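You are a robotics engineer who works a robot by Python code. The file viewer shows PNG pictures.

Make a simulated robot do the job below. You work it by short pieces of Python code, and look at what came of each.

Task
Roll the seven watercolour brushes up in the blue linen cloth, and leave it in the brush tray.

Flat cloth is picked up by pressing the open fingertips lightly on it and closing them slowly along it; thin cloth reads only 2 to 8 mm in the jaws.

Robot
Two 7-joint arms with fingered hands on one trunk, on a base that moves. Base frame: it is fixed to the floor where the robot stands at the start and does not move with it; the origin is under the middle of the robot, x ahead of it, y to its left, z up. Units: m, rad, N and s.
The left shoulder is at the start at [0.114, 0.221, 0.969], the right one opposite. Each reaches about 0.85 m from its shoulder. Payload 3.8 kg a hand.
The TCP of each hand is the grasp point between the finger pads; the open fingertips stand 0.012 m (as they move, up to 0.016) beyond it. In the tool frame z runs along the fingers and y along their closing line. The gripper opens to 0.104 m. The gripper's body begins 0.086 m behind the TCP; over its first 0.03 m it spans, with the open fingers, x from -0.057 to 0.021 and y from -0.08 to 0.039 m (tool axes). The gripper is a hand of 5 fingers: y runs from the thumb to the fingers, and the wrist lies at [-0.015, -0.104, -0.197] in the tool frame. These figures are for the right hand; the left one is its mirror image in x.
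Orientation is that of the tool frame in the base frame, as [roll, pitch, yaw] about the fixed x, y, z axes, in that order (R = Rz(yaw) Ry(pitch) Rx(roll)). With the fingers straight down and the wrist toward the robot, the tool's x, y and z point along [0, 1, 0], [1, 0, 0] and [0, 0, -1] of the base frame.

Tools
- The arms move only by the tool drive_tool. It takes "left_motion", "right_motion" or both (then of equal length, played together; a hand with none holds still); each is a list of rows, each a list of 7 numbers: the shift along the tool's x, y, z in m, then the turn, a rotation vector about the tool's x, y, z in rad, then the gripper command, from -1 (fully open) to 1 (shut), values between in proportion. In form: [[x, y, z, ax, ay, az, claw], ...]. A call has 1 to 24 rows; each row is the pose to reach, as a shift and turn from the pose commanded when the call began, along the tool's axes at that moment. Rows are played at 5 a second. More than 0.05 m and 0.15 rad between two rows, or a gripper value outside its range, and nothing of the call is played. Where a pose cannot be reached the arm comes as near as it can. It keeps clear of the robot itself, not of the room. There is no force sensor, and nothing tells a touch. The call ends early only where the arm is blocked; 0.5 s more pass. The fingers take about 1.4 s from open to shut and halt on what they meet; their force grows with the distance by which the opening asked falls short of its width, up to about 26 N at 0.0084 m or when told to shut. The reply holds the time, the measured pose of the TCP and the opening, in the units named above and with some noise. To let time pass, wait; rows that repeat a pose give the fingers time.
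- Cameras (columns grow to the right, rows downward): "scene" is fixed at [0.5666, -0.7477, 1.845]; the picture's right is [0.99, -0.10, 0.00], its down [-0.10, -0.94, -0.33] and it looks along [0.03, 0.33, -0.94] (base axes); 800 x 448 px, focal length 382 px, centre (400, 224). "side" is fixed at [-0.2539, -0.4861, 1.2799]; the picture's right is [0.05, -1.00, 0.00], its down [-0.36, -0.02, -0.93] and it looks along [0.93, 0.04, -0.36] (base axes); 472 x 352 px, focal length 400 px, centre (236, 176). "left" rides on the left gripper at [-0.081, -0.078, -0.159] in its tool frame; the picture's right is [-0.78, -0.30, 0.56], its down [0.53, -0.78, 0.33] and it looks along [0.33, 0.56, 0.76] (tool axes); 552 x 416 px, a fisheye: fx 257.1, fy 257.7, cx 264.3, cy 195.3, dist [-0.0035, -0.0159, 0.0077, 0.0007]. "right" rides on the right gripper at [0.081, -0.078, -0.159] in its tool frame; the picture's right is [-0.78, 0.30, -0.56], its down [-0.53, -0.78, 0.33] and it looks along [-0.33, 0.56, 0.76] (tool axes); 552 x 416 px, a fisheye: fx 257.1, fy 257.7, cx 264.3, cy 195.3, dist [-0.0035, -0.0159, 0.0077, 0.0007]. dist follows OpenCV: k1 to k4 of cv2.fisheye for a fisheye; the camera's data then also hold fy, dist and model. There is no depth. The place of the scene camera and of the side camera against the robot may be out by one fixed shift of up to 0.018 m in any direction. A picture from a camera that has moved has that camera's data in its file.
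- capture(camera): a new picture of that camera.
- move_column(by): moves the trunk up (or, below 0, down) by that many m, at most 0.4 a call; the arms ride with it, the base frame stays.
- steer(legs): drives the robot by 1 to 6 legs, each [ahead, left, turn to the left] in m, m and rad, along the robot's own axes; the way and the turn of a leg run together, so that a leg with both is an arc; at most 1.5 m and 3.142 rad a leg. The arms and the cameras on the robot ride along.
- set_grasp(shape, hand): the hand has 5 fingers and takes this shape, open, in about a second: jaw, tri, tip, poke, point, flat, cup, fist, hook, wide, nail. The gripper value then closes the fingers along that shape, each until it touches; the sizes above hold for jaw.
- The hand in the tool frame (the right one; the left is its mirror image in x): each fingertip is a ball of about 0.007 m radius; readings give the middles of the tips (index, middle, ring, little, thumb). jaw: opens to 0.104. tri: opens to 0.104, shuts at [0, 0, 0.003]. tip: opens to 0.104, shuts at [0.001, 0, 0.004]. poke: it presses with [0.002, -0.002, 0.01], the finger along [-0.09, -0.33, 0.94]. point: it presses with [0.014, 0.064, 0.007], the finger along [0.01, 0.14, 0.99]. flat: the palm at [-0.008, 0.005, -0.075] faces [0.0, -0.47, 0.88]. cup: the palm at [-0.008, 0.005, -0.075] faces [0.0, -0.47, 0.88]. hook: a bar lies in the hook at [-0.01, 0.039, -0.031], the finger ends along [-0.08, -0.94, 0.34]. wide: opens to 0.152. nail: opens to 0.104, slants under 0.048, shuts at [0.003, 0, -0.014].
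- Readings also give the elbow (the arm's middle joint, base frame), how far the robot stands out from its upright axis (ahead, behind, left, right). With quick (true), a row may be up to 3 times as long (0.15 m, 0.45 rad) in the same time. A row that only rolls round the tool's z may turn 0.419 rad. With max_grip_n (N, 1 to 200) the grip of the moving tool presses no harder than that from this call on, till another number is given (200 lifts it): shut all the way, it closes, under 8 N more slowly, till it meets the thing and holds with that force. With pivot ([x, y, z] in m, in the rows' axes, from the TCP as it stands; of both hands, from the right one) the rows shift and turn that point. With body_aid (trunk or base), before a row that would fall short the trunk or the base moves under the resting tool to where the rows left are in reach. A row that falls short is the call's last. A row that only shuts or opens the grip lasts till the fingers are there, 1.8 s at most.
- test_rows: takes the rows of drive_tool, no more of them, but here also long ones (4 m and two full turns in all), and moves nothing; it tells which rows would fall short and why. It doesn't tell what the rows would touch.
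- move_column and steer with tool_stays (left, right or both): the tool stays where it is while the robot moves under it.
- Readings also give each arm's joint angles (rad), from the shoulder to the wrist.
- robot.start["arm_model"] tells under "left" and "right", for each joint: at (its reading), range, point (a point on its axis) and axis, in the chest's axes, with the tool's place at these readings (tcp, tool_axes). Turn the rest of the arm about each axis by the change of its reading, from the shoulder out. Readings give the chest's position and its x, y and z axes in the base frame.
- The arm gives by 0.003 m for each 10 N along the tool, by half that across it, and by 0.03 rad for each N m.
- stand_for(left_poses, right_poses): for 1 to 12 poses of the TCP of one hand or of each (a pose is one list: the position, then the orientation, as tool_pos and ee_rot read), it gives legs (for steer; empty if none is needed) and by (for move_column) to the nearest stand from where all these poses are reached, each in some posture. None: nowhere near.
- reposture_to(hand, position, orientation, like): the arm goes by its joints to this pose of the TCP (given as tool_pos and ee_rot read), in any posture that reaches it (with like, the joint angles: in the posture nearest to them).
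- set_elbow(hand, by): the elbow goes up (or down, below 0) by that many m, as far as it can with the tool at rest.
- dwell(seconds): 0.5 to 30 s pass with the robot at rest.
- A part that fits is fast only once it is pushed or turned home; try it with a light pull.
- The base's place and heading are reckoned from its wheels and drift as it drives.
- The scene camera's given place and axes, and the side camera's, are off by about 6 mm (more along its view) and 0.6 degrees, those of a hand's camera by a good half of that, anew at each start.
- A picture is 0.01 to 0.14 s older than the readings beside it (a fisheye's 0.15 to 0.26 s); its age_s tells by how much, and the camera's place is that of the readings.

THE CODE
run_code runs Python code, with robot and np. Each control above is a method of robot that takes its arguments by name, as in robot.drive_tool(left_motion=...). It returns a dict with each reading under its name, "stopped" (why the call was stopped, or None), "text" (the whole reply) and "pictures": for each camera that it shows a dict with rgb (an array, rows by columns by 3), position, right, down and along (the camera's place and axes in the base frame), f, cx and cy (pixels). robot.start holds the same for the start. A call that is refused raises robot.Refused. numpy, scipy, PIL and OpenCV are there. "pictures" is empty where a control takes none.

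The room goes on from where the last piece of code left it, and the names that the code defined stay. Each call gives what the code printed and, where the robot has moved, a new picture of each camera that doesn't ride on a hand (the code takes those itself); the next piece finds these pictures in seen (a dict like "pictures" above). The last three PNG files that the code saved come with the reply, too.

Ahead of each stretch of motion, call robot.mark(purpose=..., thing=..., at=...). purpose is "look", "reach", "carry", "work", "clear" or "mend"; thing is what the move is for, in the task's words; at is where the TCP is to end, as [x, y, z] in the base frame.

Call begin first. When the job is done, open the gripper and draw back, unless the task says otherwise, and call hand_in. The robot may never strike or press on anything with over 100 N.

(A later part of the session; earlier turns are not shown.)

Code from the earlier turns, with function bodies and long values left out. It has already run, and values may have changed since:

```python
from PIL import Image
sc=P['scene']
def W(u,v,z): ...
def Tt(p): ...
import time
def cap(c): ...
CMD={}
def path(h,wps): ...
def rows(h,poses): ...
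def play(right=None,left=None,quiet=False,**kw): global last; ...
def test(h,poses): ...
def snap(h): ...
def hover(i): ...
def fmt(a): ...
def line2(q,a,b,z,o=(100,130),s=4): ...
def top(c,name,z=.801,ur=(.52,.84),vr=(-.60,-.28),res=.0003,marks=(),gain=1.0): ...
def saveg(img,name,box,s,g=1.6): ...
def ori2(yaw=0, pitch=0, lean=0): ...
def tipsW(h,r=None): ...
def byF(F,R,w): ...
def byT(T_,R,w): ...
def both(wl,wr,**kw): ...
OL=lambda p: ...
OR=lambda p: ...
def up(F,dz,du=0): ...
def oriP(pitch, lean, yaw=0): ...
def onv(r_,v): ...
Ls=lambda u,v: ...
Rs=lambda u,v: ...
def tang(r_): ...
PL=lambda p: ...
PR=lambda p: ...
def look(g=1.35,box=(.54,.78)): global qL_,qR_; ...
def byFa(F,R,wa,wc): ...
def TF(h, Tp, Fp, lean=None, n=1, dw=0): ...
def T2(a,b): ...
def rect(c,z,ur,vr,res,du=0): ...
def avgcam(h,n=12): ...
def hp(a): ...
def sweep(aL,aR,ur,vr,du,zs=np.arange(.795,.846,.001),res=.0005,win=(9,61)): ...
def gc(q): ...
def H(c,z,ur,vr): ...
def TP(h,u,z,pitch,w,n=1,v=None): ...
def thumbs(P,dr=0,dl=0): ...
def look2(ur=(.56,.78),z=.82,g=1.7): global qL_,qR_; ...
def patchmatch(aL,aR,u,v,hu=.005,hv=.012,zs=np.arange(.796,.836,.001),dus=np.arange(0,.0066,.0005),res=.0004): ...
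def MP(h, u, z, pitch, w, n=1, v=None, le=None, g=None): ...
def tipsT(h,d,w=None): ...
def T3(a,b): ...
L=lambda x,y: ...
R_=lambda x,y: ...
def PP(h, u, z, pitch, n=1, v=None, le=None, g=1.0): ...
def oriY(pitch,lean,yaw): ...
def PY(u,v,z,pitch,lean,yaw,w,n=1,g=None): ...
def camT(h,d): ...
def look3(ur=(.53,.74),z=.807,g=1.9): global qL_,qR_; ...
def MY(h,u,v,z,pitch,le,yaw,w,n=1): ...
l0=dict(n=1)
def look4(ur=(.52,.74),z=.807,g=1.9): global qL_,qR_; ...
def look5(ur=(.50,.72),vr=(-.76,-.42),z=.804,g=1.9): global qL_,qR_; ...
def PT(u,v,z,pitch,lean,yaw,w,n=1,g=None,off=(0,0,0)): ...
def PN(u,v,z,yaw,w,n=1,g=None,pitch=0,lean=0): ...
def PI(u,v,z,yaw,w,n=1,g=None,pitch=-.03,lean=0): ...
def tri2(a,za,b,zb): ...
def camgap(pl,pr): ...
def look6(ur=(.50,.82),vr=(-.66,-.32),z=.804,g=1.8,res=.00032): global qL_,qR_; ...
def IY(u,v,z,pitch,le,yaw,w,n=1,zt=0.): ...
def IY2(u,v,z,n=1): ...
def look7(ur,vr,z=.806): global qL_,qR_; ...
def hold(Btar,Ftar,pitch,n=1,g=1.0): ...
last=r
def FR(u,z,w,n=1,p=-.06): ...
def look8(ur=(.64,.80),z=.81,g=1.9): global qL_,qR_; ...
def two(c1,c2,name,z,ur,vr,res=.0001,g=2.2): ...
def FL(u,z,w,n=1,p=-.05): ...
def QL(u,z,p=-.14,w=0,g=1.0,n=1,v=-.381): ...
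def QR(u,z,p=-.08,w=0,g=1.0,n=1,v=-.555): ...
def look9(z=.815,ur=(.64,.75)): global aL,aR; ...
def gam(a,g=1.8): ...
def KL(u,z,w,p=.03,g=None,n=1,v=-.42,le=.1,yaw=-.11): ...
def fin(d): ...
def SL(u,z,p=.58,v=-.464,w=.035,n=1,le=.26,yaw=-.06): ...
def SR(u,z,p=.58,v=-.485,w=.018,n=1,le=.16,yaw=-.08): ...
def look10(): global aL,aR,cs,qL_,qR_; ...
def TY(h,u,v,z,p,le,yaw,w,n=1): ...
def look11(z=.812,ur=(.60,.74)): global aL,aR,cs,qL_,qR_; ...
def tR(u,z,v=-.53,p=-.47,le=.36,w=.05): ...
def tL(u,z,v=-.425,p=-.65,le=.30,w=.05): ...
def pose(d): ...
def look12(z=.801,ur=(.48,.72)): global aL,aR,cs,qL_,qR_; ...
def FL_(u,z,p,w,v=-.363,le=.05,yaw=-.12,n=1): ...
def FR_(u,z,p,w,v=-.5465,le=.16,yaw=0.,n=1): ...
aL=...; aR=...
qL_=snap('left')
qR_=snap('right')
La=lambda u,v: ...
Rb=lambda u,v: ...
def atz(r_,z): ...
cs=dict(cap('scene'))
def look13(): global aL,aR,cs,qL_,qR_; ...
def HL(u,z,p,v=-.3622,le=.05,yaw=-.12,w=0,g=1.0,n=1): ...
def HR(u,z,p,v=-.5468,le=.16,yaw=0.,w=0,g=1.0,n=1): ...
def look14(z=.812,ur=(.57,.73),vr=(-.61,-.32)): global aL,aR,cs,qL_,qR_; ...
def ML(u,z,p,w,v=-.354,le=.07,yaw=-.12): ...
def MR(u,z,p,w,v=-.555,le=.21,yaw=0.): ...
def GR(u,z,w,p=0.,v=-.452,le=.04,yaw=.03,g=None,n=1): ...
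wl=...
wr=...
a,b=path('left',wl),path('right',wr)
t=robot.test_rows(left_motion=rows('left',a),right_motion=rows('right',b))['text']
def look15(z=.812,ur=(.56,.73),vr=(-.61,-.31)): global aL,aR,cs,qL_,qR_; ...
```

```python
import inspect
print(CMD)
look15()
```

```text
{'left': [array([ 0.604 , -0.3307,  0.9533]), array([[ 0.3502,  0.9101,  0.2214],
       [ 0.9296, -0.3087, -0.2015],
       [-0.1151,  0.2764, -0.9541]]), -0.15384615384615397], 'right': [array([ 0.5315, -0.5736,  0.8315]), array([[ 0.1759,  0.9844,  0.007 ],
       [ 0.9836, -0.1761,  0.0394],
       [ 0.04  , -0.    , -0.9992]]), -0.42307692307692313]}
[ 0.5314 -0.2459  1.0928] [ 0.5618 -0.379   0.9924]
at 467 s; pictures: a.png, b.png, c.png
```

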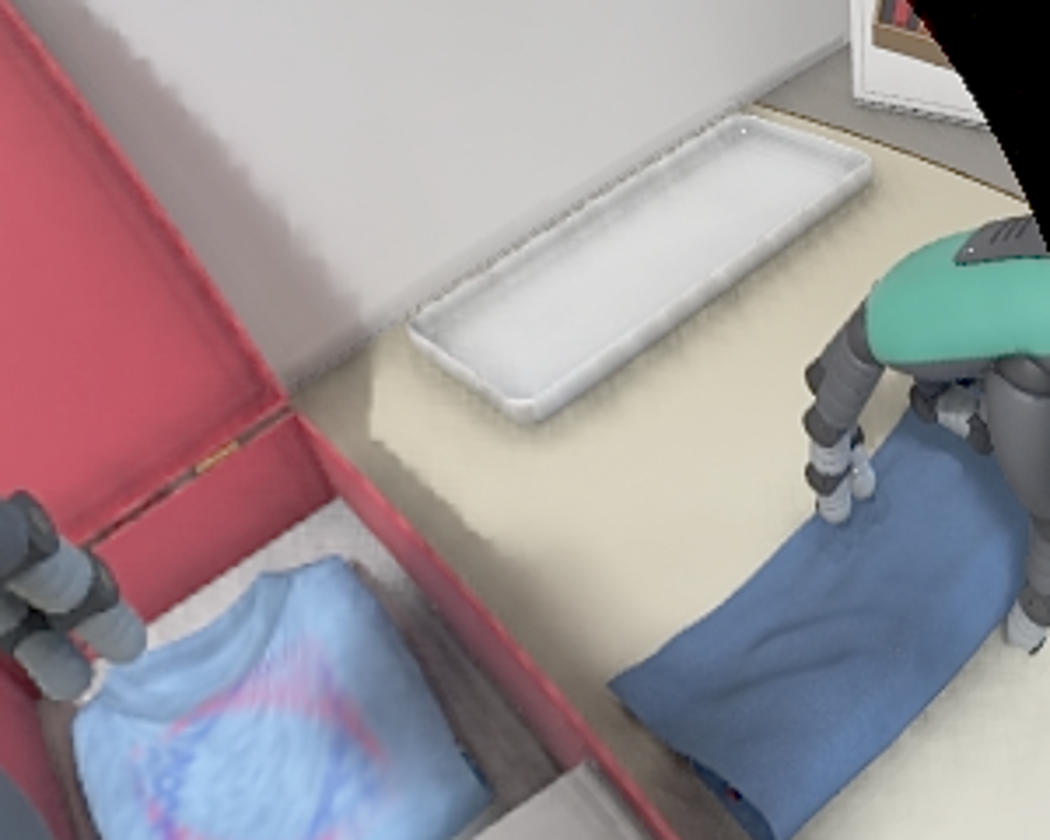

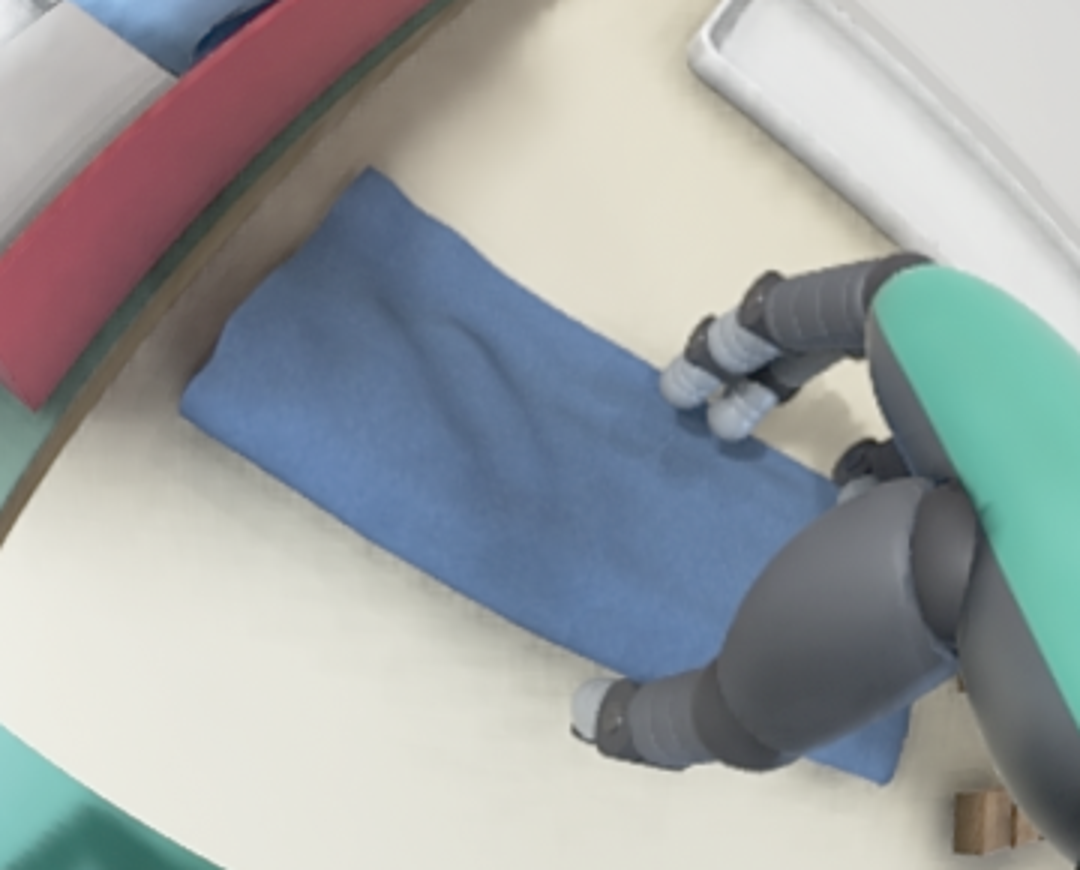

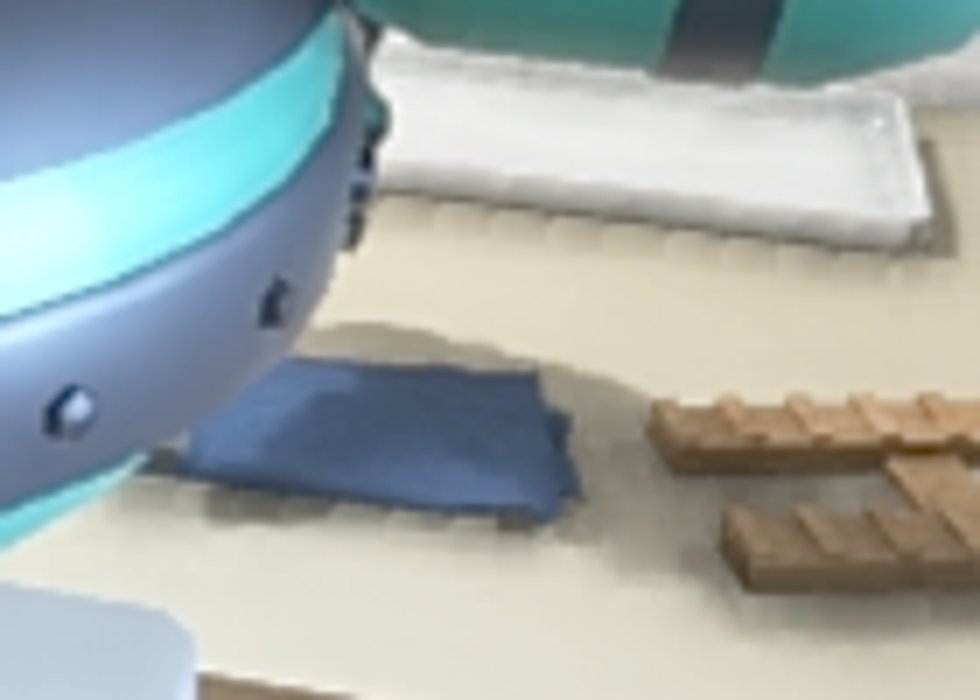

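```python
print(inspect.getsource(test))
test('right',[GR(.648,.86,.03),GR(.80,.85,.03,v=-.547),GR(.86,.84,.03,v=-.547),GR(.895,.818,.03,v=-.547),GR(.91,.818,.03,v=-.547)])
print(tipsT('right',GR(.638,.811,.074)),tipsT('right',GR(.645,.811,.04)))
sc=avgcam('scene',4)
Image.fromarray(gam(sc['rgb'],1.4)).crop((280,40,560,260)).resize((1120,880),Image.BICUBIC).save('a.png')
top(aR,'b.png',z=.812,ur=(.57,.73),vr=(-.61,-.32),res=.00025,gain=2.)
```

```text
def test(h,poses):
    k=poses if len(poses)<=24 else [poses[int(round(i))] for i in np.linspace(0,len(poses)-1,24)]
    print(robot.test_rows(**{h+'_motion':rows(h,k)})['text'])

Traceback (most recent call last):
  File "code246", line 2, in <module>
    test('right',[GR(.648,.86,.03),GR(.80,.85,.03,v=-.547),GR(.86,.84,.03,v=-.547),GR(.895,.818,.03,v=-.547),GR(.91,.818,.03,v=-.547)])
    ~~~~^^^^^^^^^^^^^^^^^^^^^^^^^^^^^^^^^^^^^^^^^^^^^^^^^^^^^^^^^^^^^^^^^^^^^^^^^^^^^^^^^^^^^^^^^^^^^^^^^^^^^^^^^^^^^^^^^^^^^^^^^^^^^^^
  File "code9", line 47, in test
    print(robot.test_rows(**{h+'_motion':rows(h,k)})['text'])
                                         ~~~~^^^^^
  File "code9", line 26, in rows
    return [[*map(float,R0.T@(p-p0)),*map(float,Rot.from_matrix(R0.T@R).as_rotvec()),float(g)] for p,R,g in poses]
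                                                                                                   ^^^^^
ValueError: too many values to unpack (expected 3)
at 467 s; pictures: none, as the robot has not moved
```

```python
tt=lambda h,ds: test(h,[(d['p'],d['R'],d['g']) for d in ds])
tt('right',[GR(.648,.86,.03),GR(.80,.85,.03,v=-.547),GR(.86,.84,.03,v=-.547),GR(.895,.818,.03,v=-.547),GR(.91,.818,.03,v=-.547)])
print(tipsT('right',GR(.638,.811,.074)),tipsT('right',GR(.645,.811,.04)))
sc=avgcam('scene',4)
Image.fromarray(gam(sc['rgb'],1.4)).crop((280,40,560,260)).resize((1120,880),Image.BICUBIC).save('a.png')
top(aR,'b.png',z=.812,ur=(.57,.73),vr=(-.61,-.32),res=.00025,gain=2.)
```

```text
every row is in reach
right fingertips at the last pose, as now bent (base frame): [[0.822, -0.722, 0.817], [0.819, -0.74, 0.817], [0.766, -0.749, 0.876], [0.761, -0.76, 0.882], [0.733, -0.715, 0.818]]
[[0.6817, -0.4419, 0.8109], [0.6822, -0.4594, 0.8101], [0.594, -0.4533, 0.8115]] [[0.6717, -0.4424, 0.8109], [0.6723, -0.46, 0.8101], [0.618, -0.4528, 0.8115]]
Traceback (most recent call last):
  File "code247", line 4, in <module>
    sc=avgcam('scene',4)
  File "code81", line 10, in avgcam
    q=snap(h);c=cam(q);acc=[q['rgb'].astype(np.float32)]
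  File "code18", line 7, in snap
    q=dict(cap(h));q['tool']=meas(last,h);q['tips']=last[h+'_fingertips'];q['w']=last[h+'_width'];q['h']=h;q['cmd']=(CMD[h][0].copy(),CMD[h][1].copy());PIC.append(q);return q
                             ~~~~^^^^^^^^
  File "code9", line 4, in meas
    def meas(r,h): return np.array(r[h+'_tool_pos']),Rot.from_euler('xyz',r[h+'_ee_rot']).as_matrix()
                                   ~^^^^^^^^^^^^^^^
KeyError: 'scene_tool_pos'
at 467 s; pictures: scene, side
```

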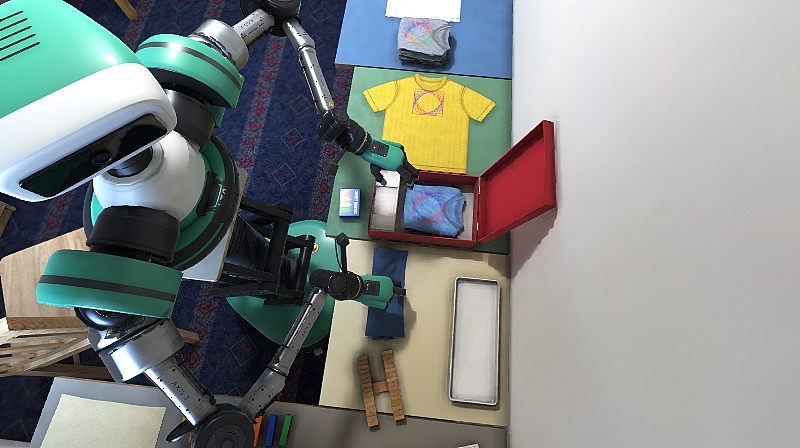

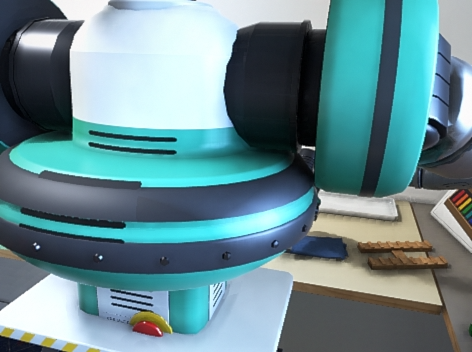

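```python
d=GR(.645,.8105,.044)
robot.mark(purpose='reach',thing='the rolled blue linen cloth with the brushes',at=[float(x) for x in d['p']])
r=play(right=path('right',[GR(.638,.8115,.074,n=2),GR(.641,.811,.06,n=2),GR(.645,.8105,.044,n=4)]),max_grip_n=2.5)
look15()
```

```text
right t 468.6 at [ 0.6452 -0.4526  0.8131] err [ 0.0002 -0.0004 -0.0009] rot err [-0.001 -0.     0.002] w 0.0491 q [0.997, 0.827, -1.527, 2.016, 0.346, -1.155, 1.4] elbow [ 0.41 -0.77  1.09]
[ 0.5314 -0.2459  1.0928] [ 0.5688 -0.379   0.9749]
at 470 s; pictures: scene, side, a.png, b.png, c.png
```

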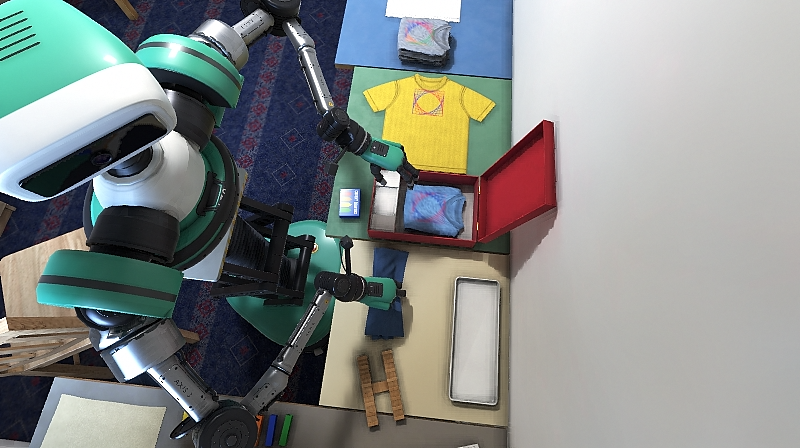

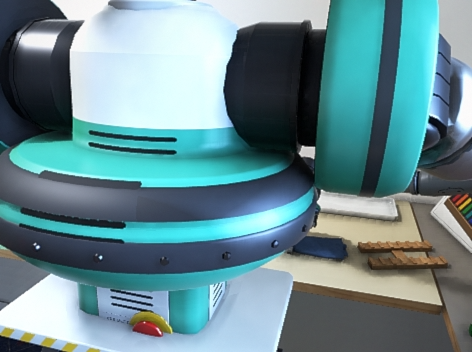

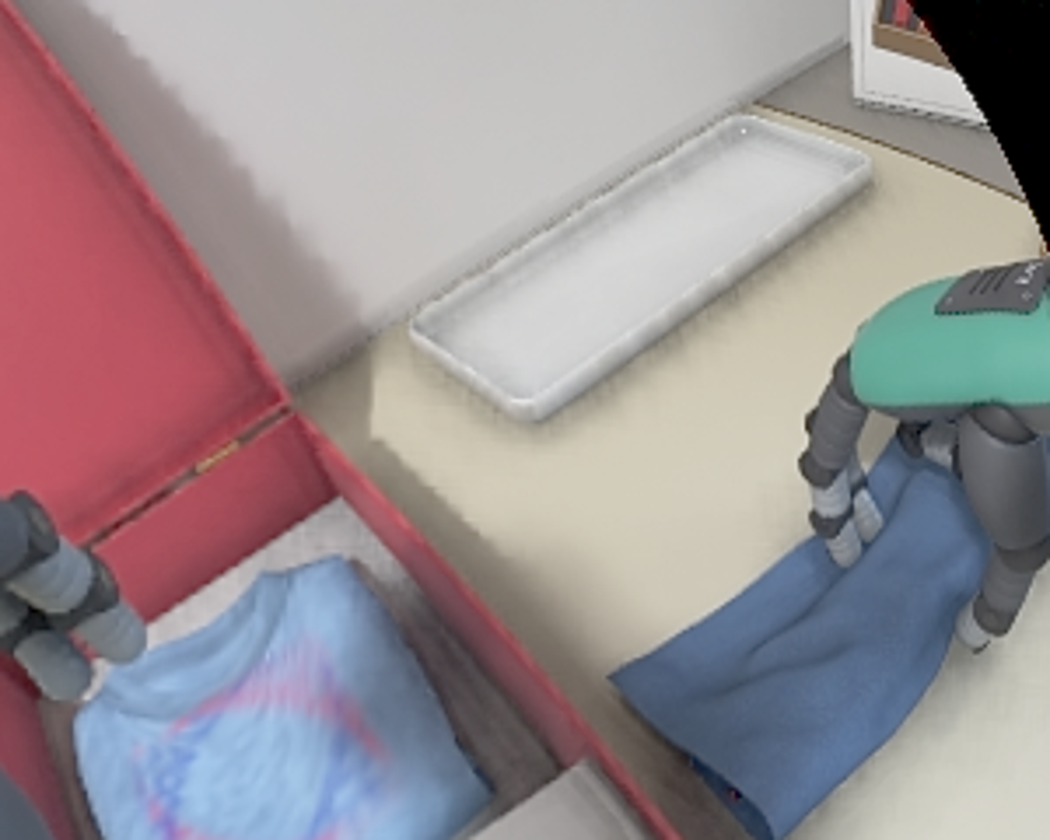

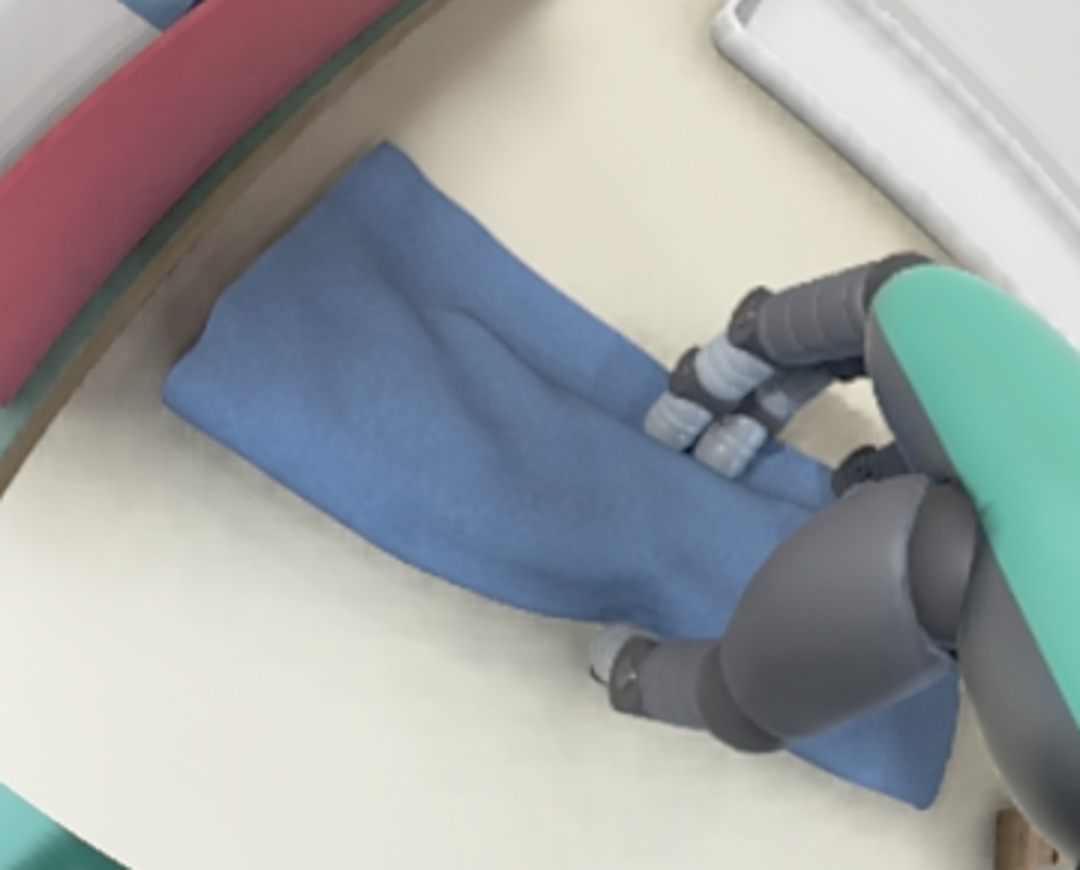

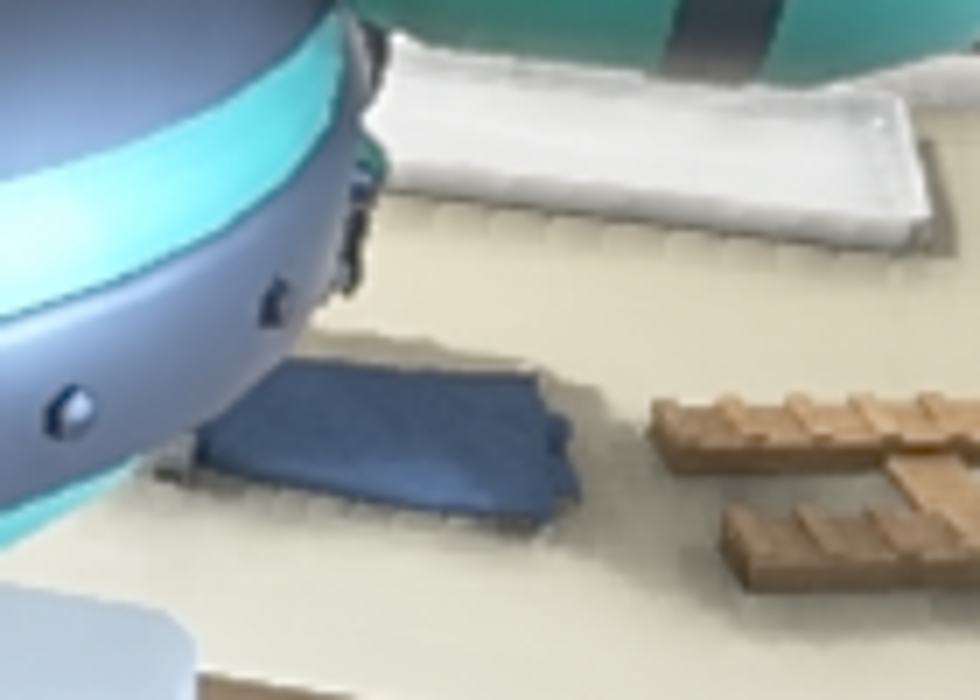

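```python
print(last['right_width'],tipsW('right'))
r=play(right=path('right',[GR(.647,.8105,.032,n=3),GR(.648,.8105,.02,n=3)]),max_grip_n=2.5)
look15();print(last['right_width'],tipsW('right'))
```

```text
0.0491 [array([ 0.5707, -0.5716,  0.8107]), array([ 0.5679, -0.5891,  0.8095]), array([ 0.5264, -0.6013,  0.8715]), array([ 0.5244, -0.6126,  0.8765]), array([ 0.5084, -0.5692,  0.811 ])]
right t 471.8 at [ 0.6478 -0.4537  0.816 ] err [-0.0002 -0.0015  0.002 ] rot err [0.001 0.001 0.002] w 0.0441 q [1.0, 0.826, -1.522, 2.011, 0.356, -1.152, 1.393] elbow [ 0.41 -0.77  1.09]
[ 0.5314 -0.2459  1.0928] [ 0.5718 -0.379   0.9749]
0.0441 [array([ 0.5709, -0.5713,  0.8102]), array([ 0.5682, -0.5893,  0.8096]), array([ 0.5297, -0.6013,  0.8732]), array([ 0.5277, -0.6133,  0.8786]), array([ 0.5113, -0.5698,  0.811 ])]
at 472 s; pictures: scene, side, a.png, b.png, c.png
```

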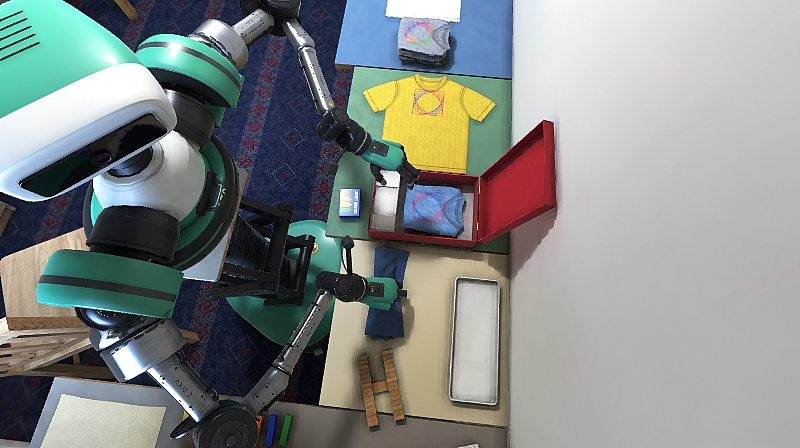

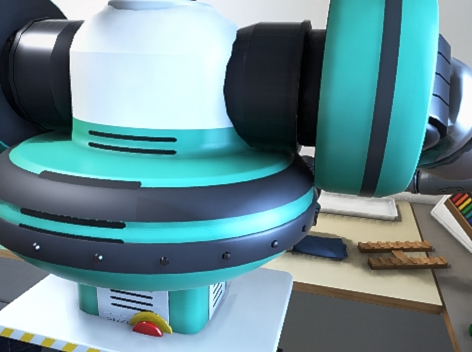

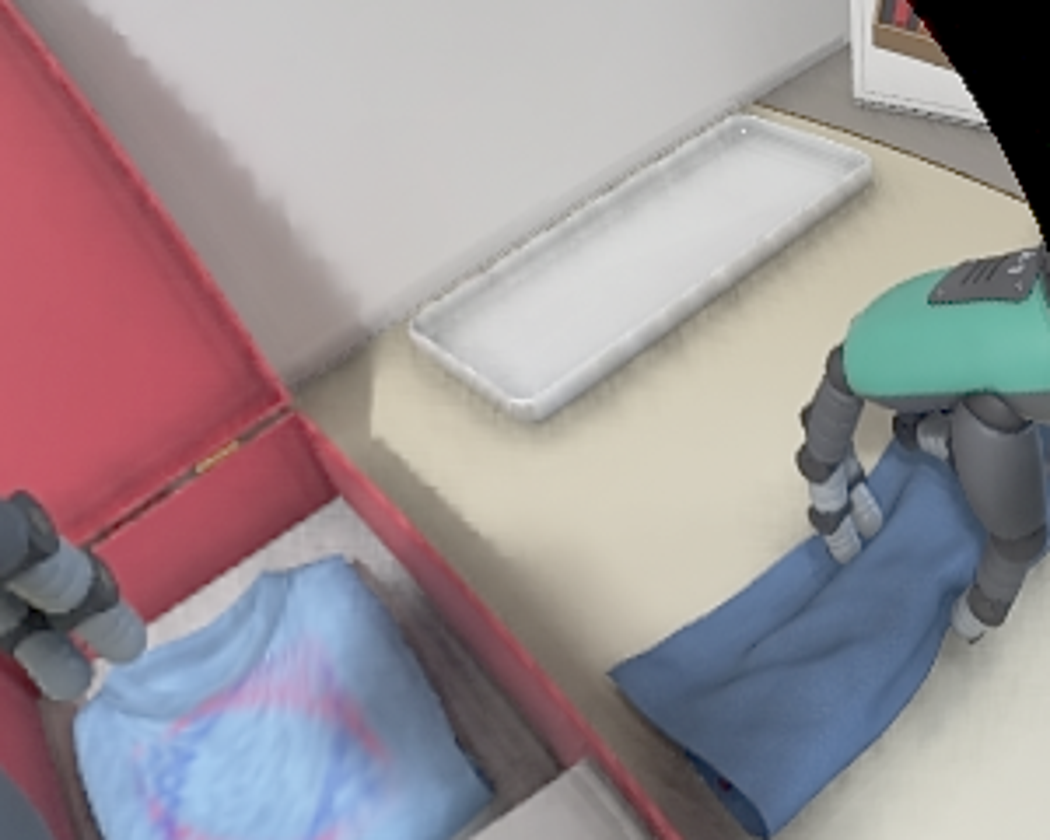

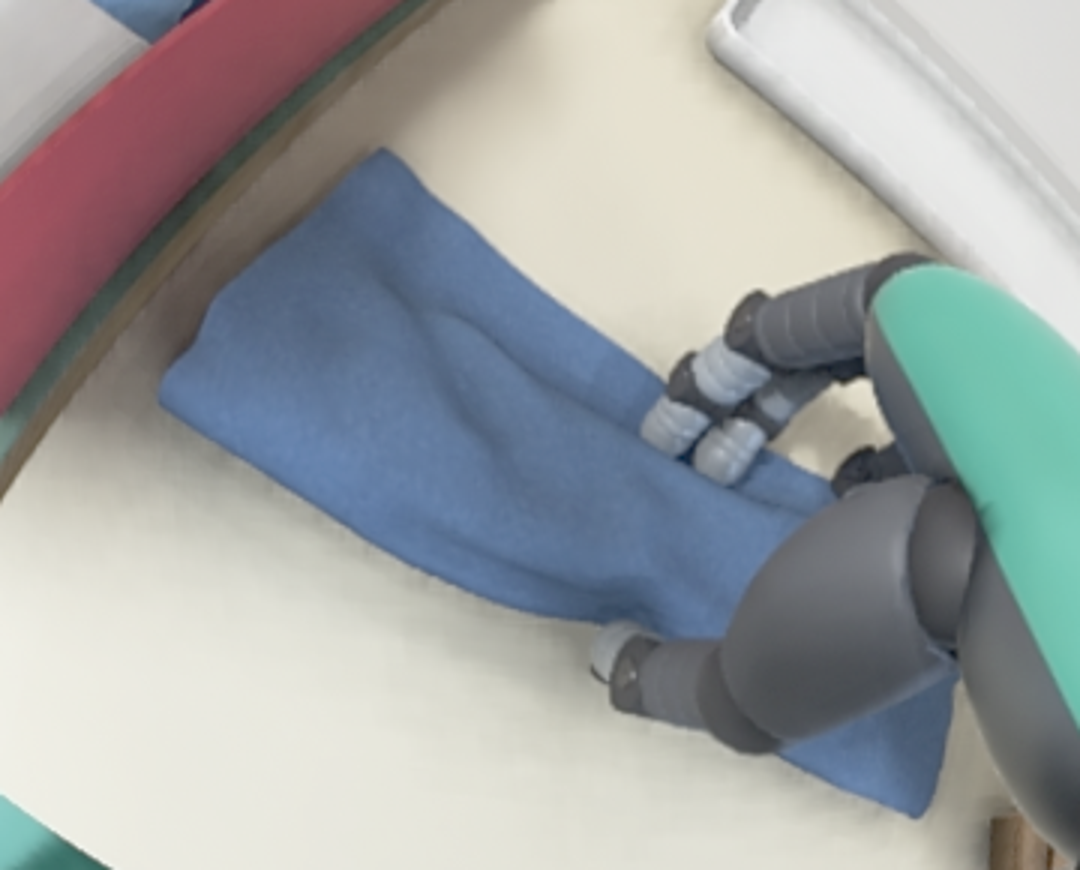

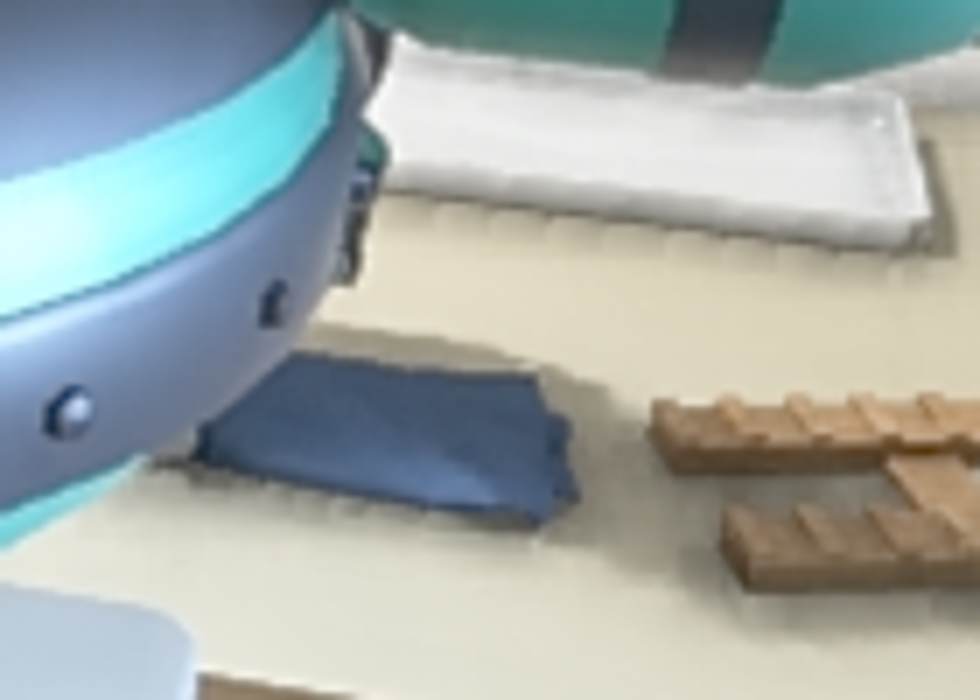

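```python
d=GR(.648,.823,0,g=1.)
robot.mark(purpose='carry',thing='the rolled blue linen cloth with the brushes',at=[float(x) for x in d['p']])
r=play(right=path('right',[GR(.648,.8125,0,g=1.,n=2),GR(.648,.823,0,g=1.,n=7)]),max_grip_n=3)
look15();print(last['right_width'],[Tt(x).round(4) for x in tipsW('right')])
```

```text
right t 474.3 at [ 0.6477 -0.4542  0.8258] err [-0.0003 -0.002  -0.0007] rot err [ 0.001 -0.001  0.003] w 0.0319 q [1.012, 0.836, -1.508, 2.033, 0.377, -1.173, 1.381] elbow [ 0.41 -0.77  1.1 ]
[ 0.5314 -0.2459  1.0928] [ 0.5718 -0.379   0.9874]
0.0319 [array([ 0.6702, -0.4415,  0.8233]), array([ 0.6705, -0.4605,  0.8235]), array([ 0.6429, -0.4796,  0.8857]), array([ 0.6425, -0.4903,  0.8921]), array([ 0.6272, -0.4513,  0.8233])]
at 475 s; pictures: scene, side, a.png, b.png, c.png
```

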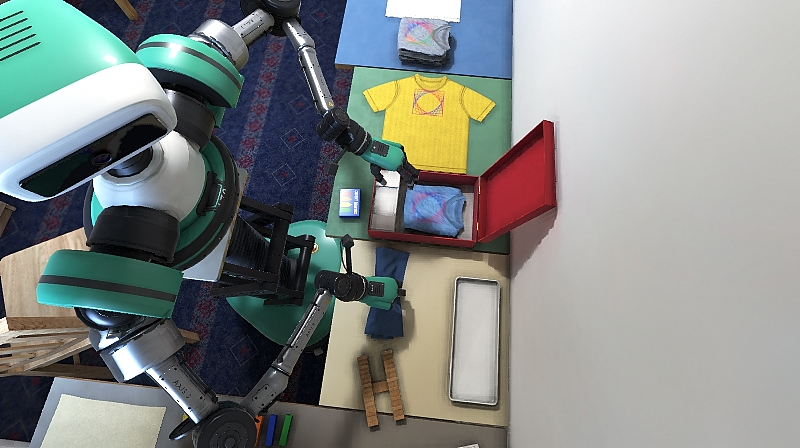

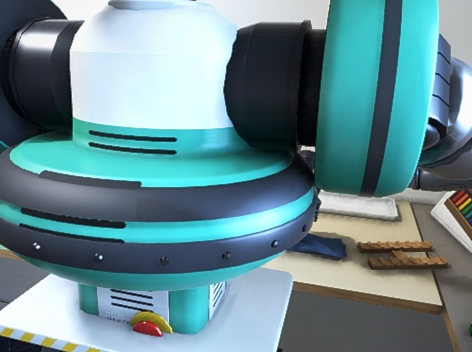

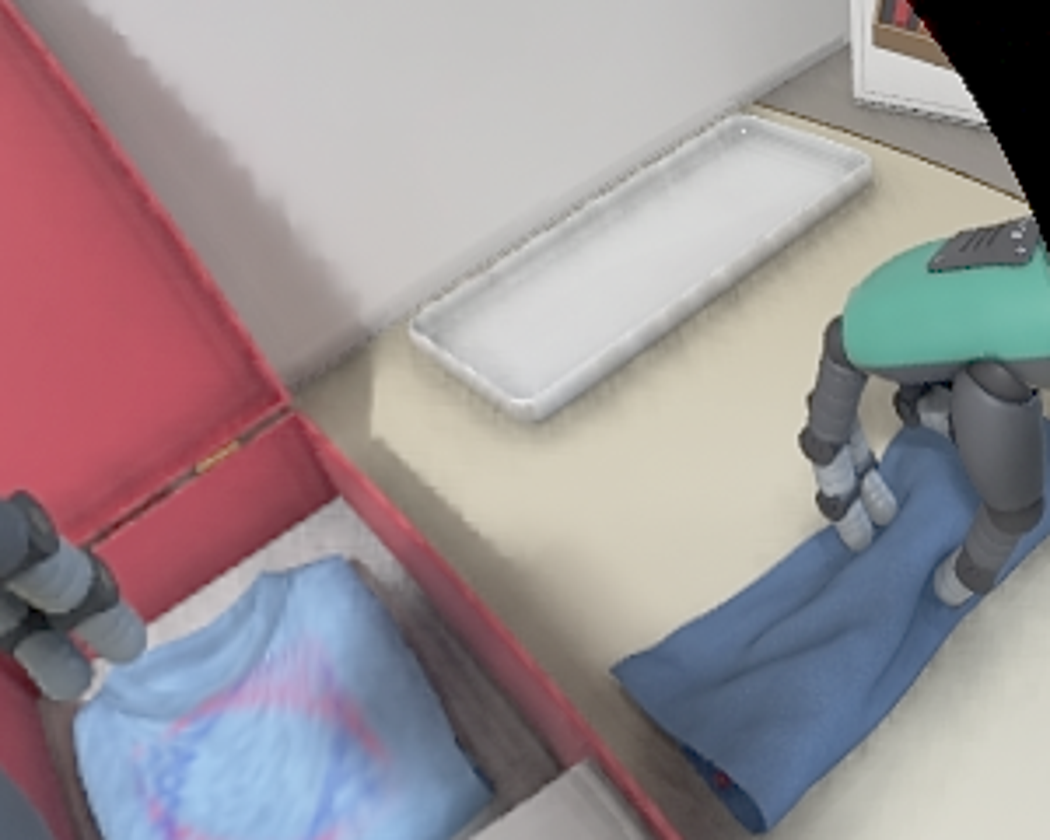

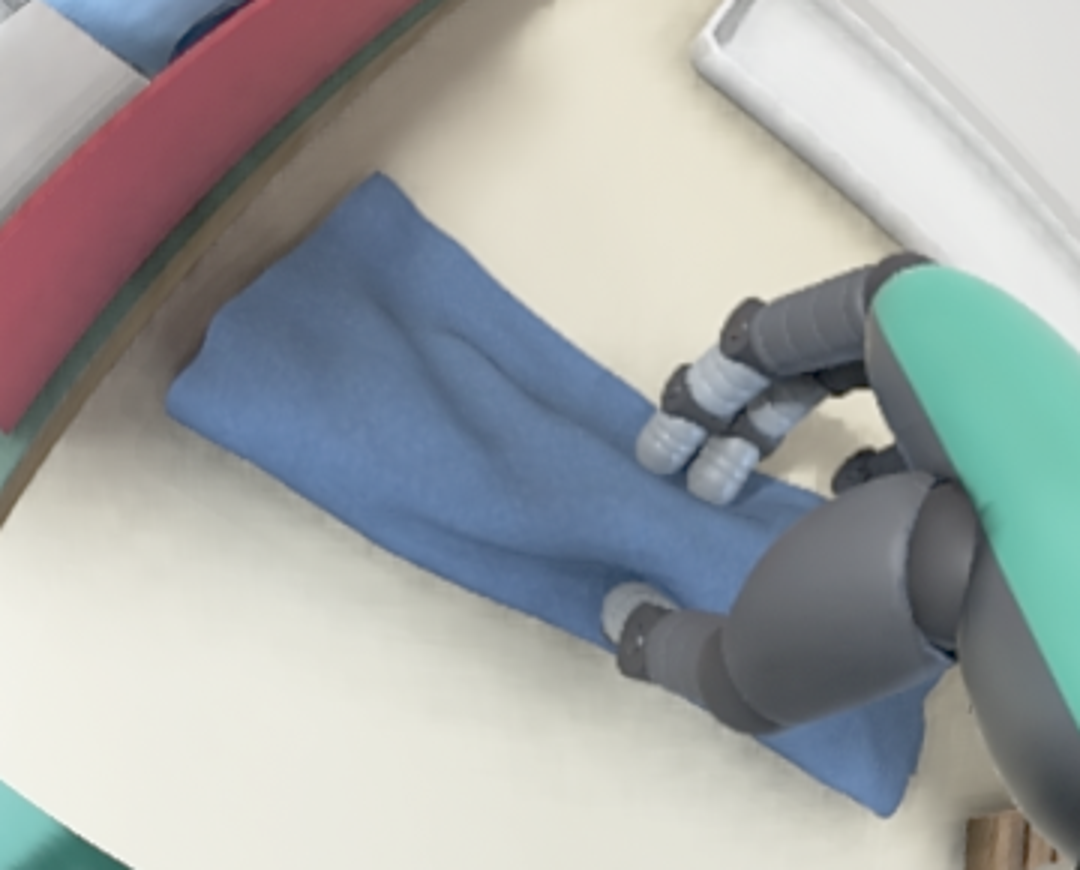

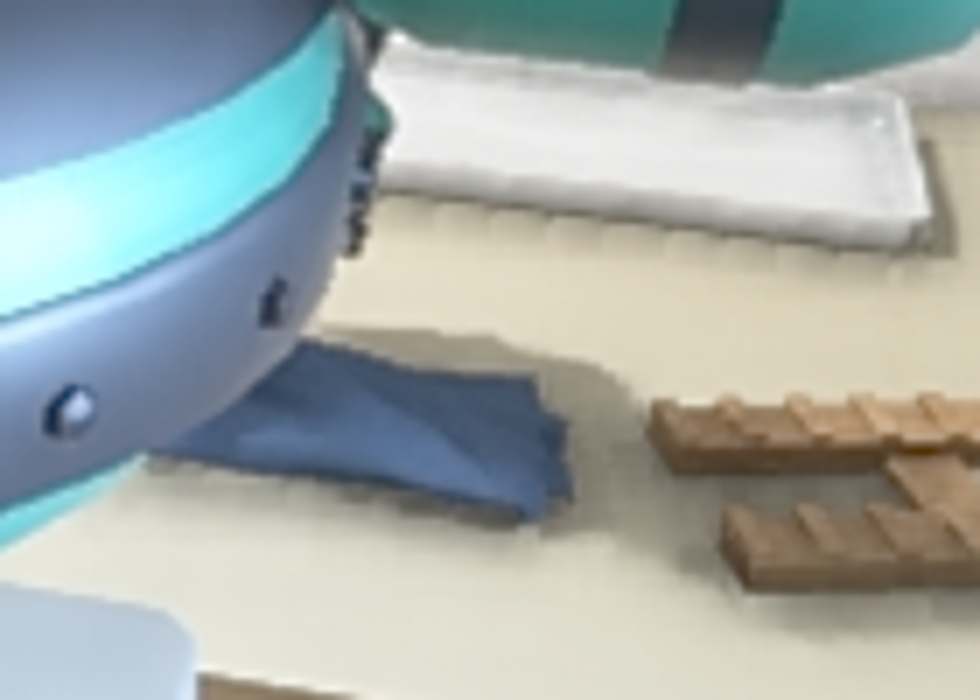

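```python
c=robot.capture(camera='left');print(c['text'][:900])
Image.fromarray(gam(aL['rgb'],2.0)).crop((390,120,552,280)).resize((1134,1120),Image.BICUBIC).save('a.png')
Image.fromarray(gam(aR['rgb'],2.0)).crop((180,170,380,360)).resize((1100,1045),Image.BICUBIC).save('b.png')
```

```text
taken
at 475 s; pictures: a.png, b.png
```

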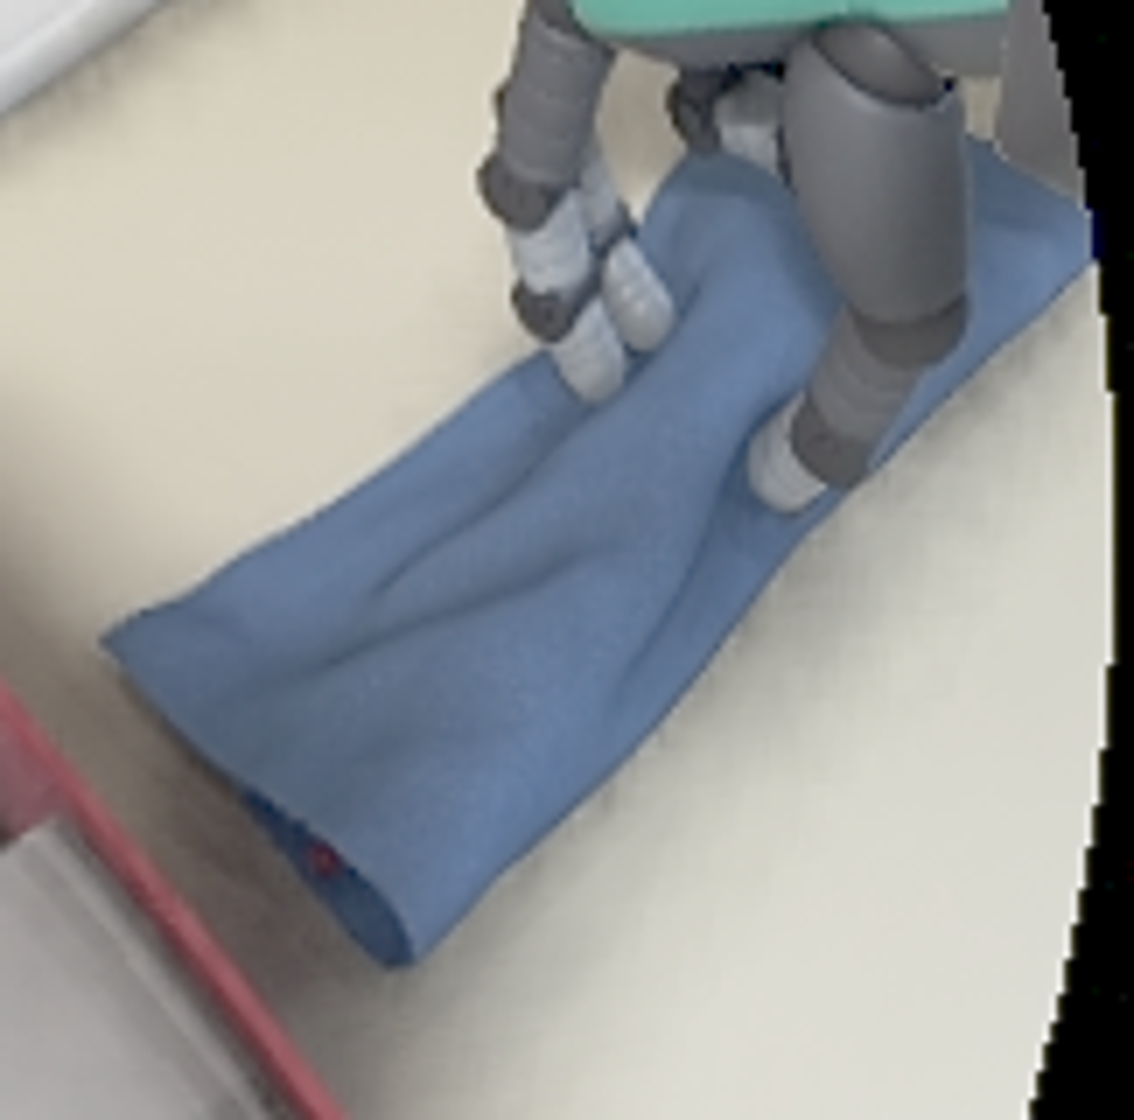

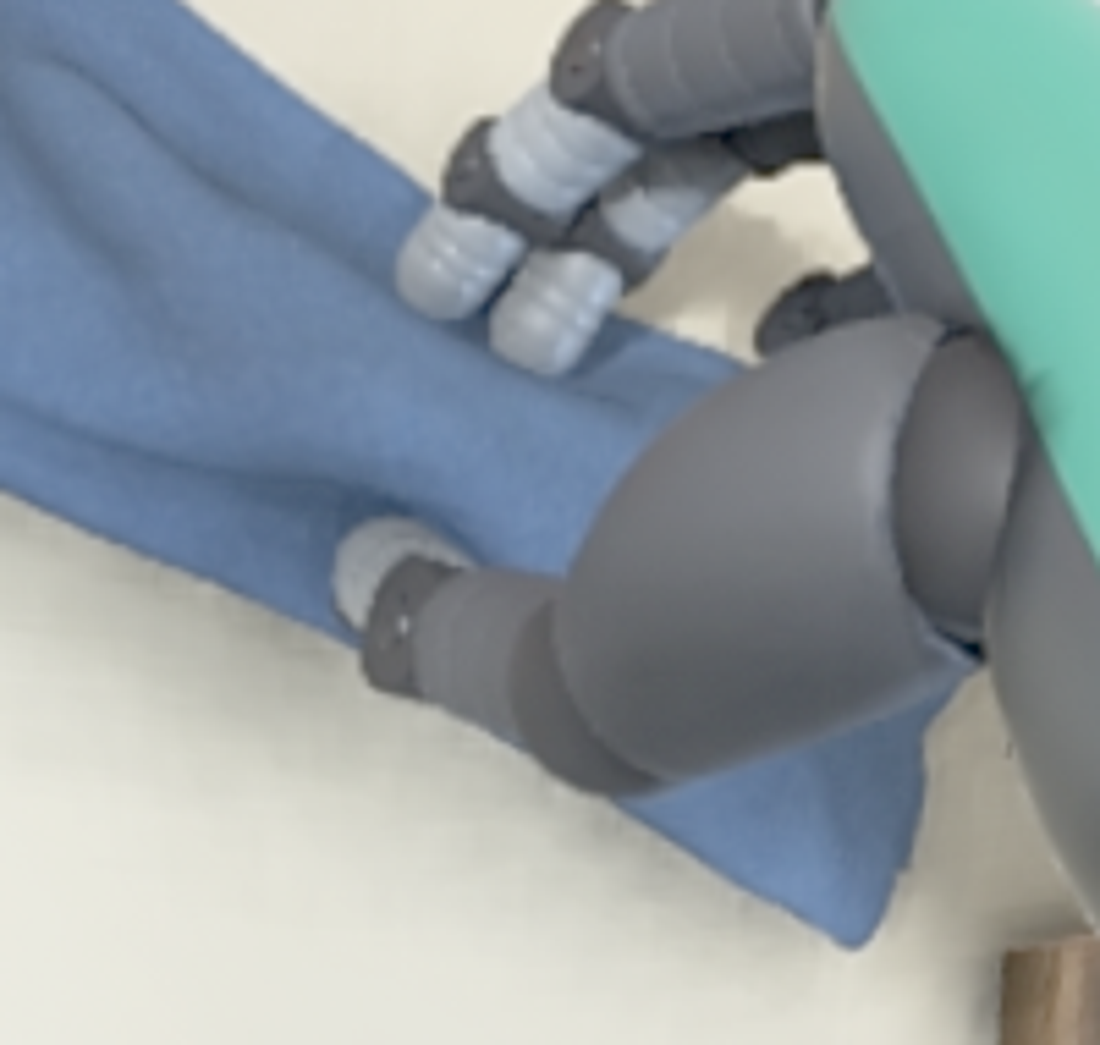

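```python
time.sleep(1.0)
b2=avgcam('right',6)
df=np.abs(b2['rgb'].astype(float)-aR['rgb'].astype(float)).mean(2)
print(df[170:360,180:380].max(),df[170:360,180:380].mean())
top(aL,'a.png',z=.815,ur=(.57,.73),vr=(-.61,-.32),res=.00025,gain=2.)
top(b2,'b.png',z=.815,ur=(.57,.73),vr=(-.61,-.32),res=.00025,gain=2.)
print(last['text'])
```

```text
2.0 0.39561403508771925
time: 474.3
left_tool_pos: [0.6027, -0.3291, 0.9529]
left_ee_rot: [2.859, 0.117, 1.21]
left_width: 0.0576
left_shape: tri
left_fingertips: [[-0.0076, 0.0367, 0.0044], [0.0087, 0.0367, 0.0035], [0.025, -0.007, -0.056], [0.0353, -0.0075, -0.0619], [-0.0004, -0.0386, 0.0031]]
left_joint angles: [0.93, 1.262, -1.237, 2.381, 0.326, -0.974, 1.339]
left_elbow: [0.3636, 0.0663, 1.1515]
right_tool_pos: [0.5405, -0.5776, 0.8258]
right_ee_rot: [-3.14, -0.039, 1.391]
right_width: 0.0319
right_shape: tri
right_fingertips: [[0.0098, 0.0225, 0.0036], [-0.0091, 0.0222, 0.0026], [-0.0249, -0.0059, -0.0602], [-0.0353, -0.0066, -0.0671], [0.0013, -0.0208, 0.0033]]
right_joint angles: [1.012, 0.836, -1.508, 2.033, 0.377, -1.173, 1.381]
right_elbow: [0.2423, -0.8398, 1.0951]
right joints allow a turn about the tool's z of: [1.92, -0.873]
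trunk travel left (down, up): [-0.295, 0.161]
robot x, y, heading: [0.133, -0.3862, -0.229]
stands out: [0.505, 0.385, 0.559, 0.481]
chest position: [0.1236, -0.3826, 1.222]
chest axes: [[0.9713, -0.227, -0.0707], [0.2275, 0.9738, 0.0], [0.0689, -0.0161, 0.9975]]
at 475 s; pictures: a.png, b.png
```

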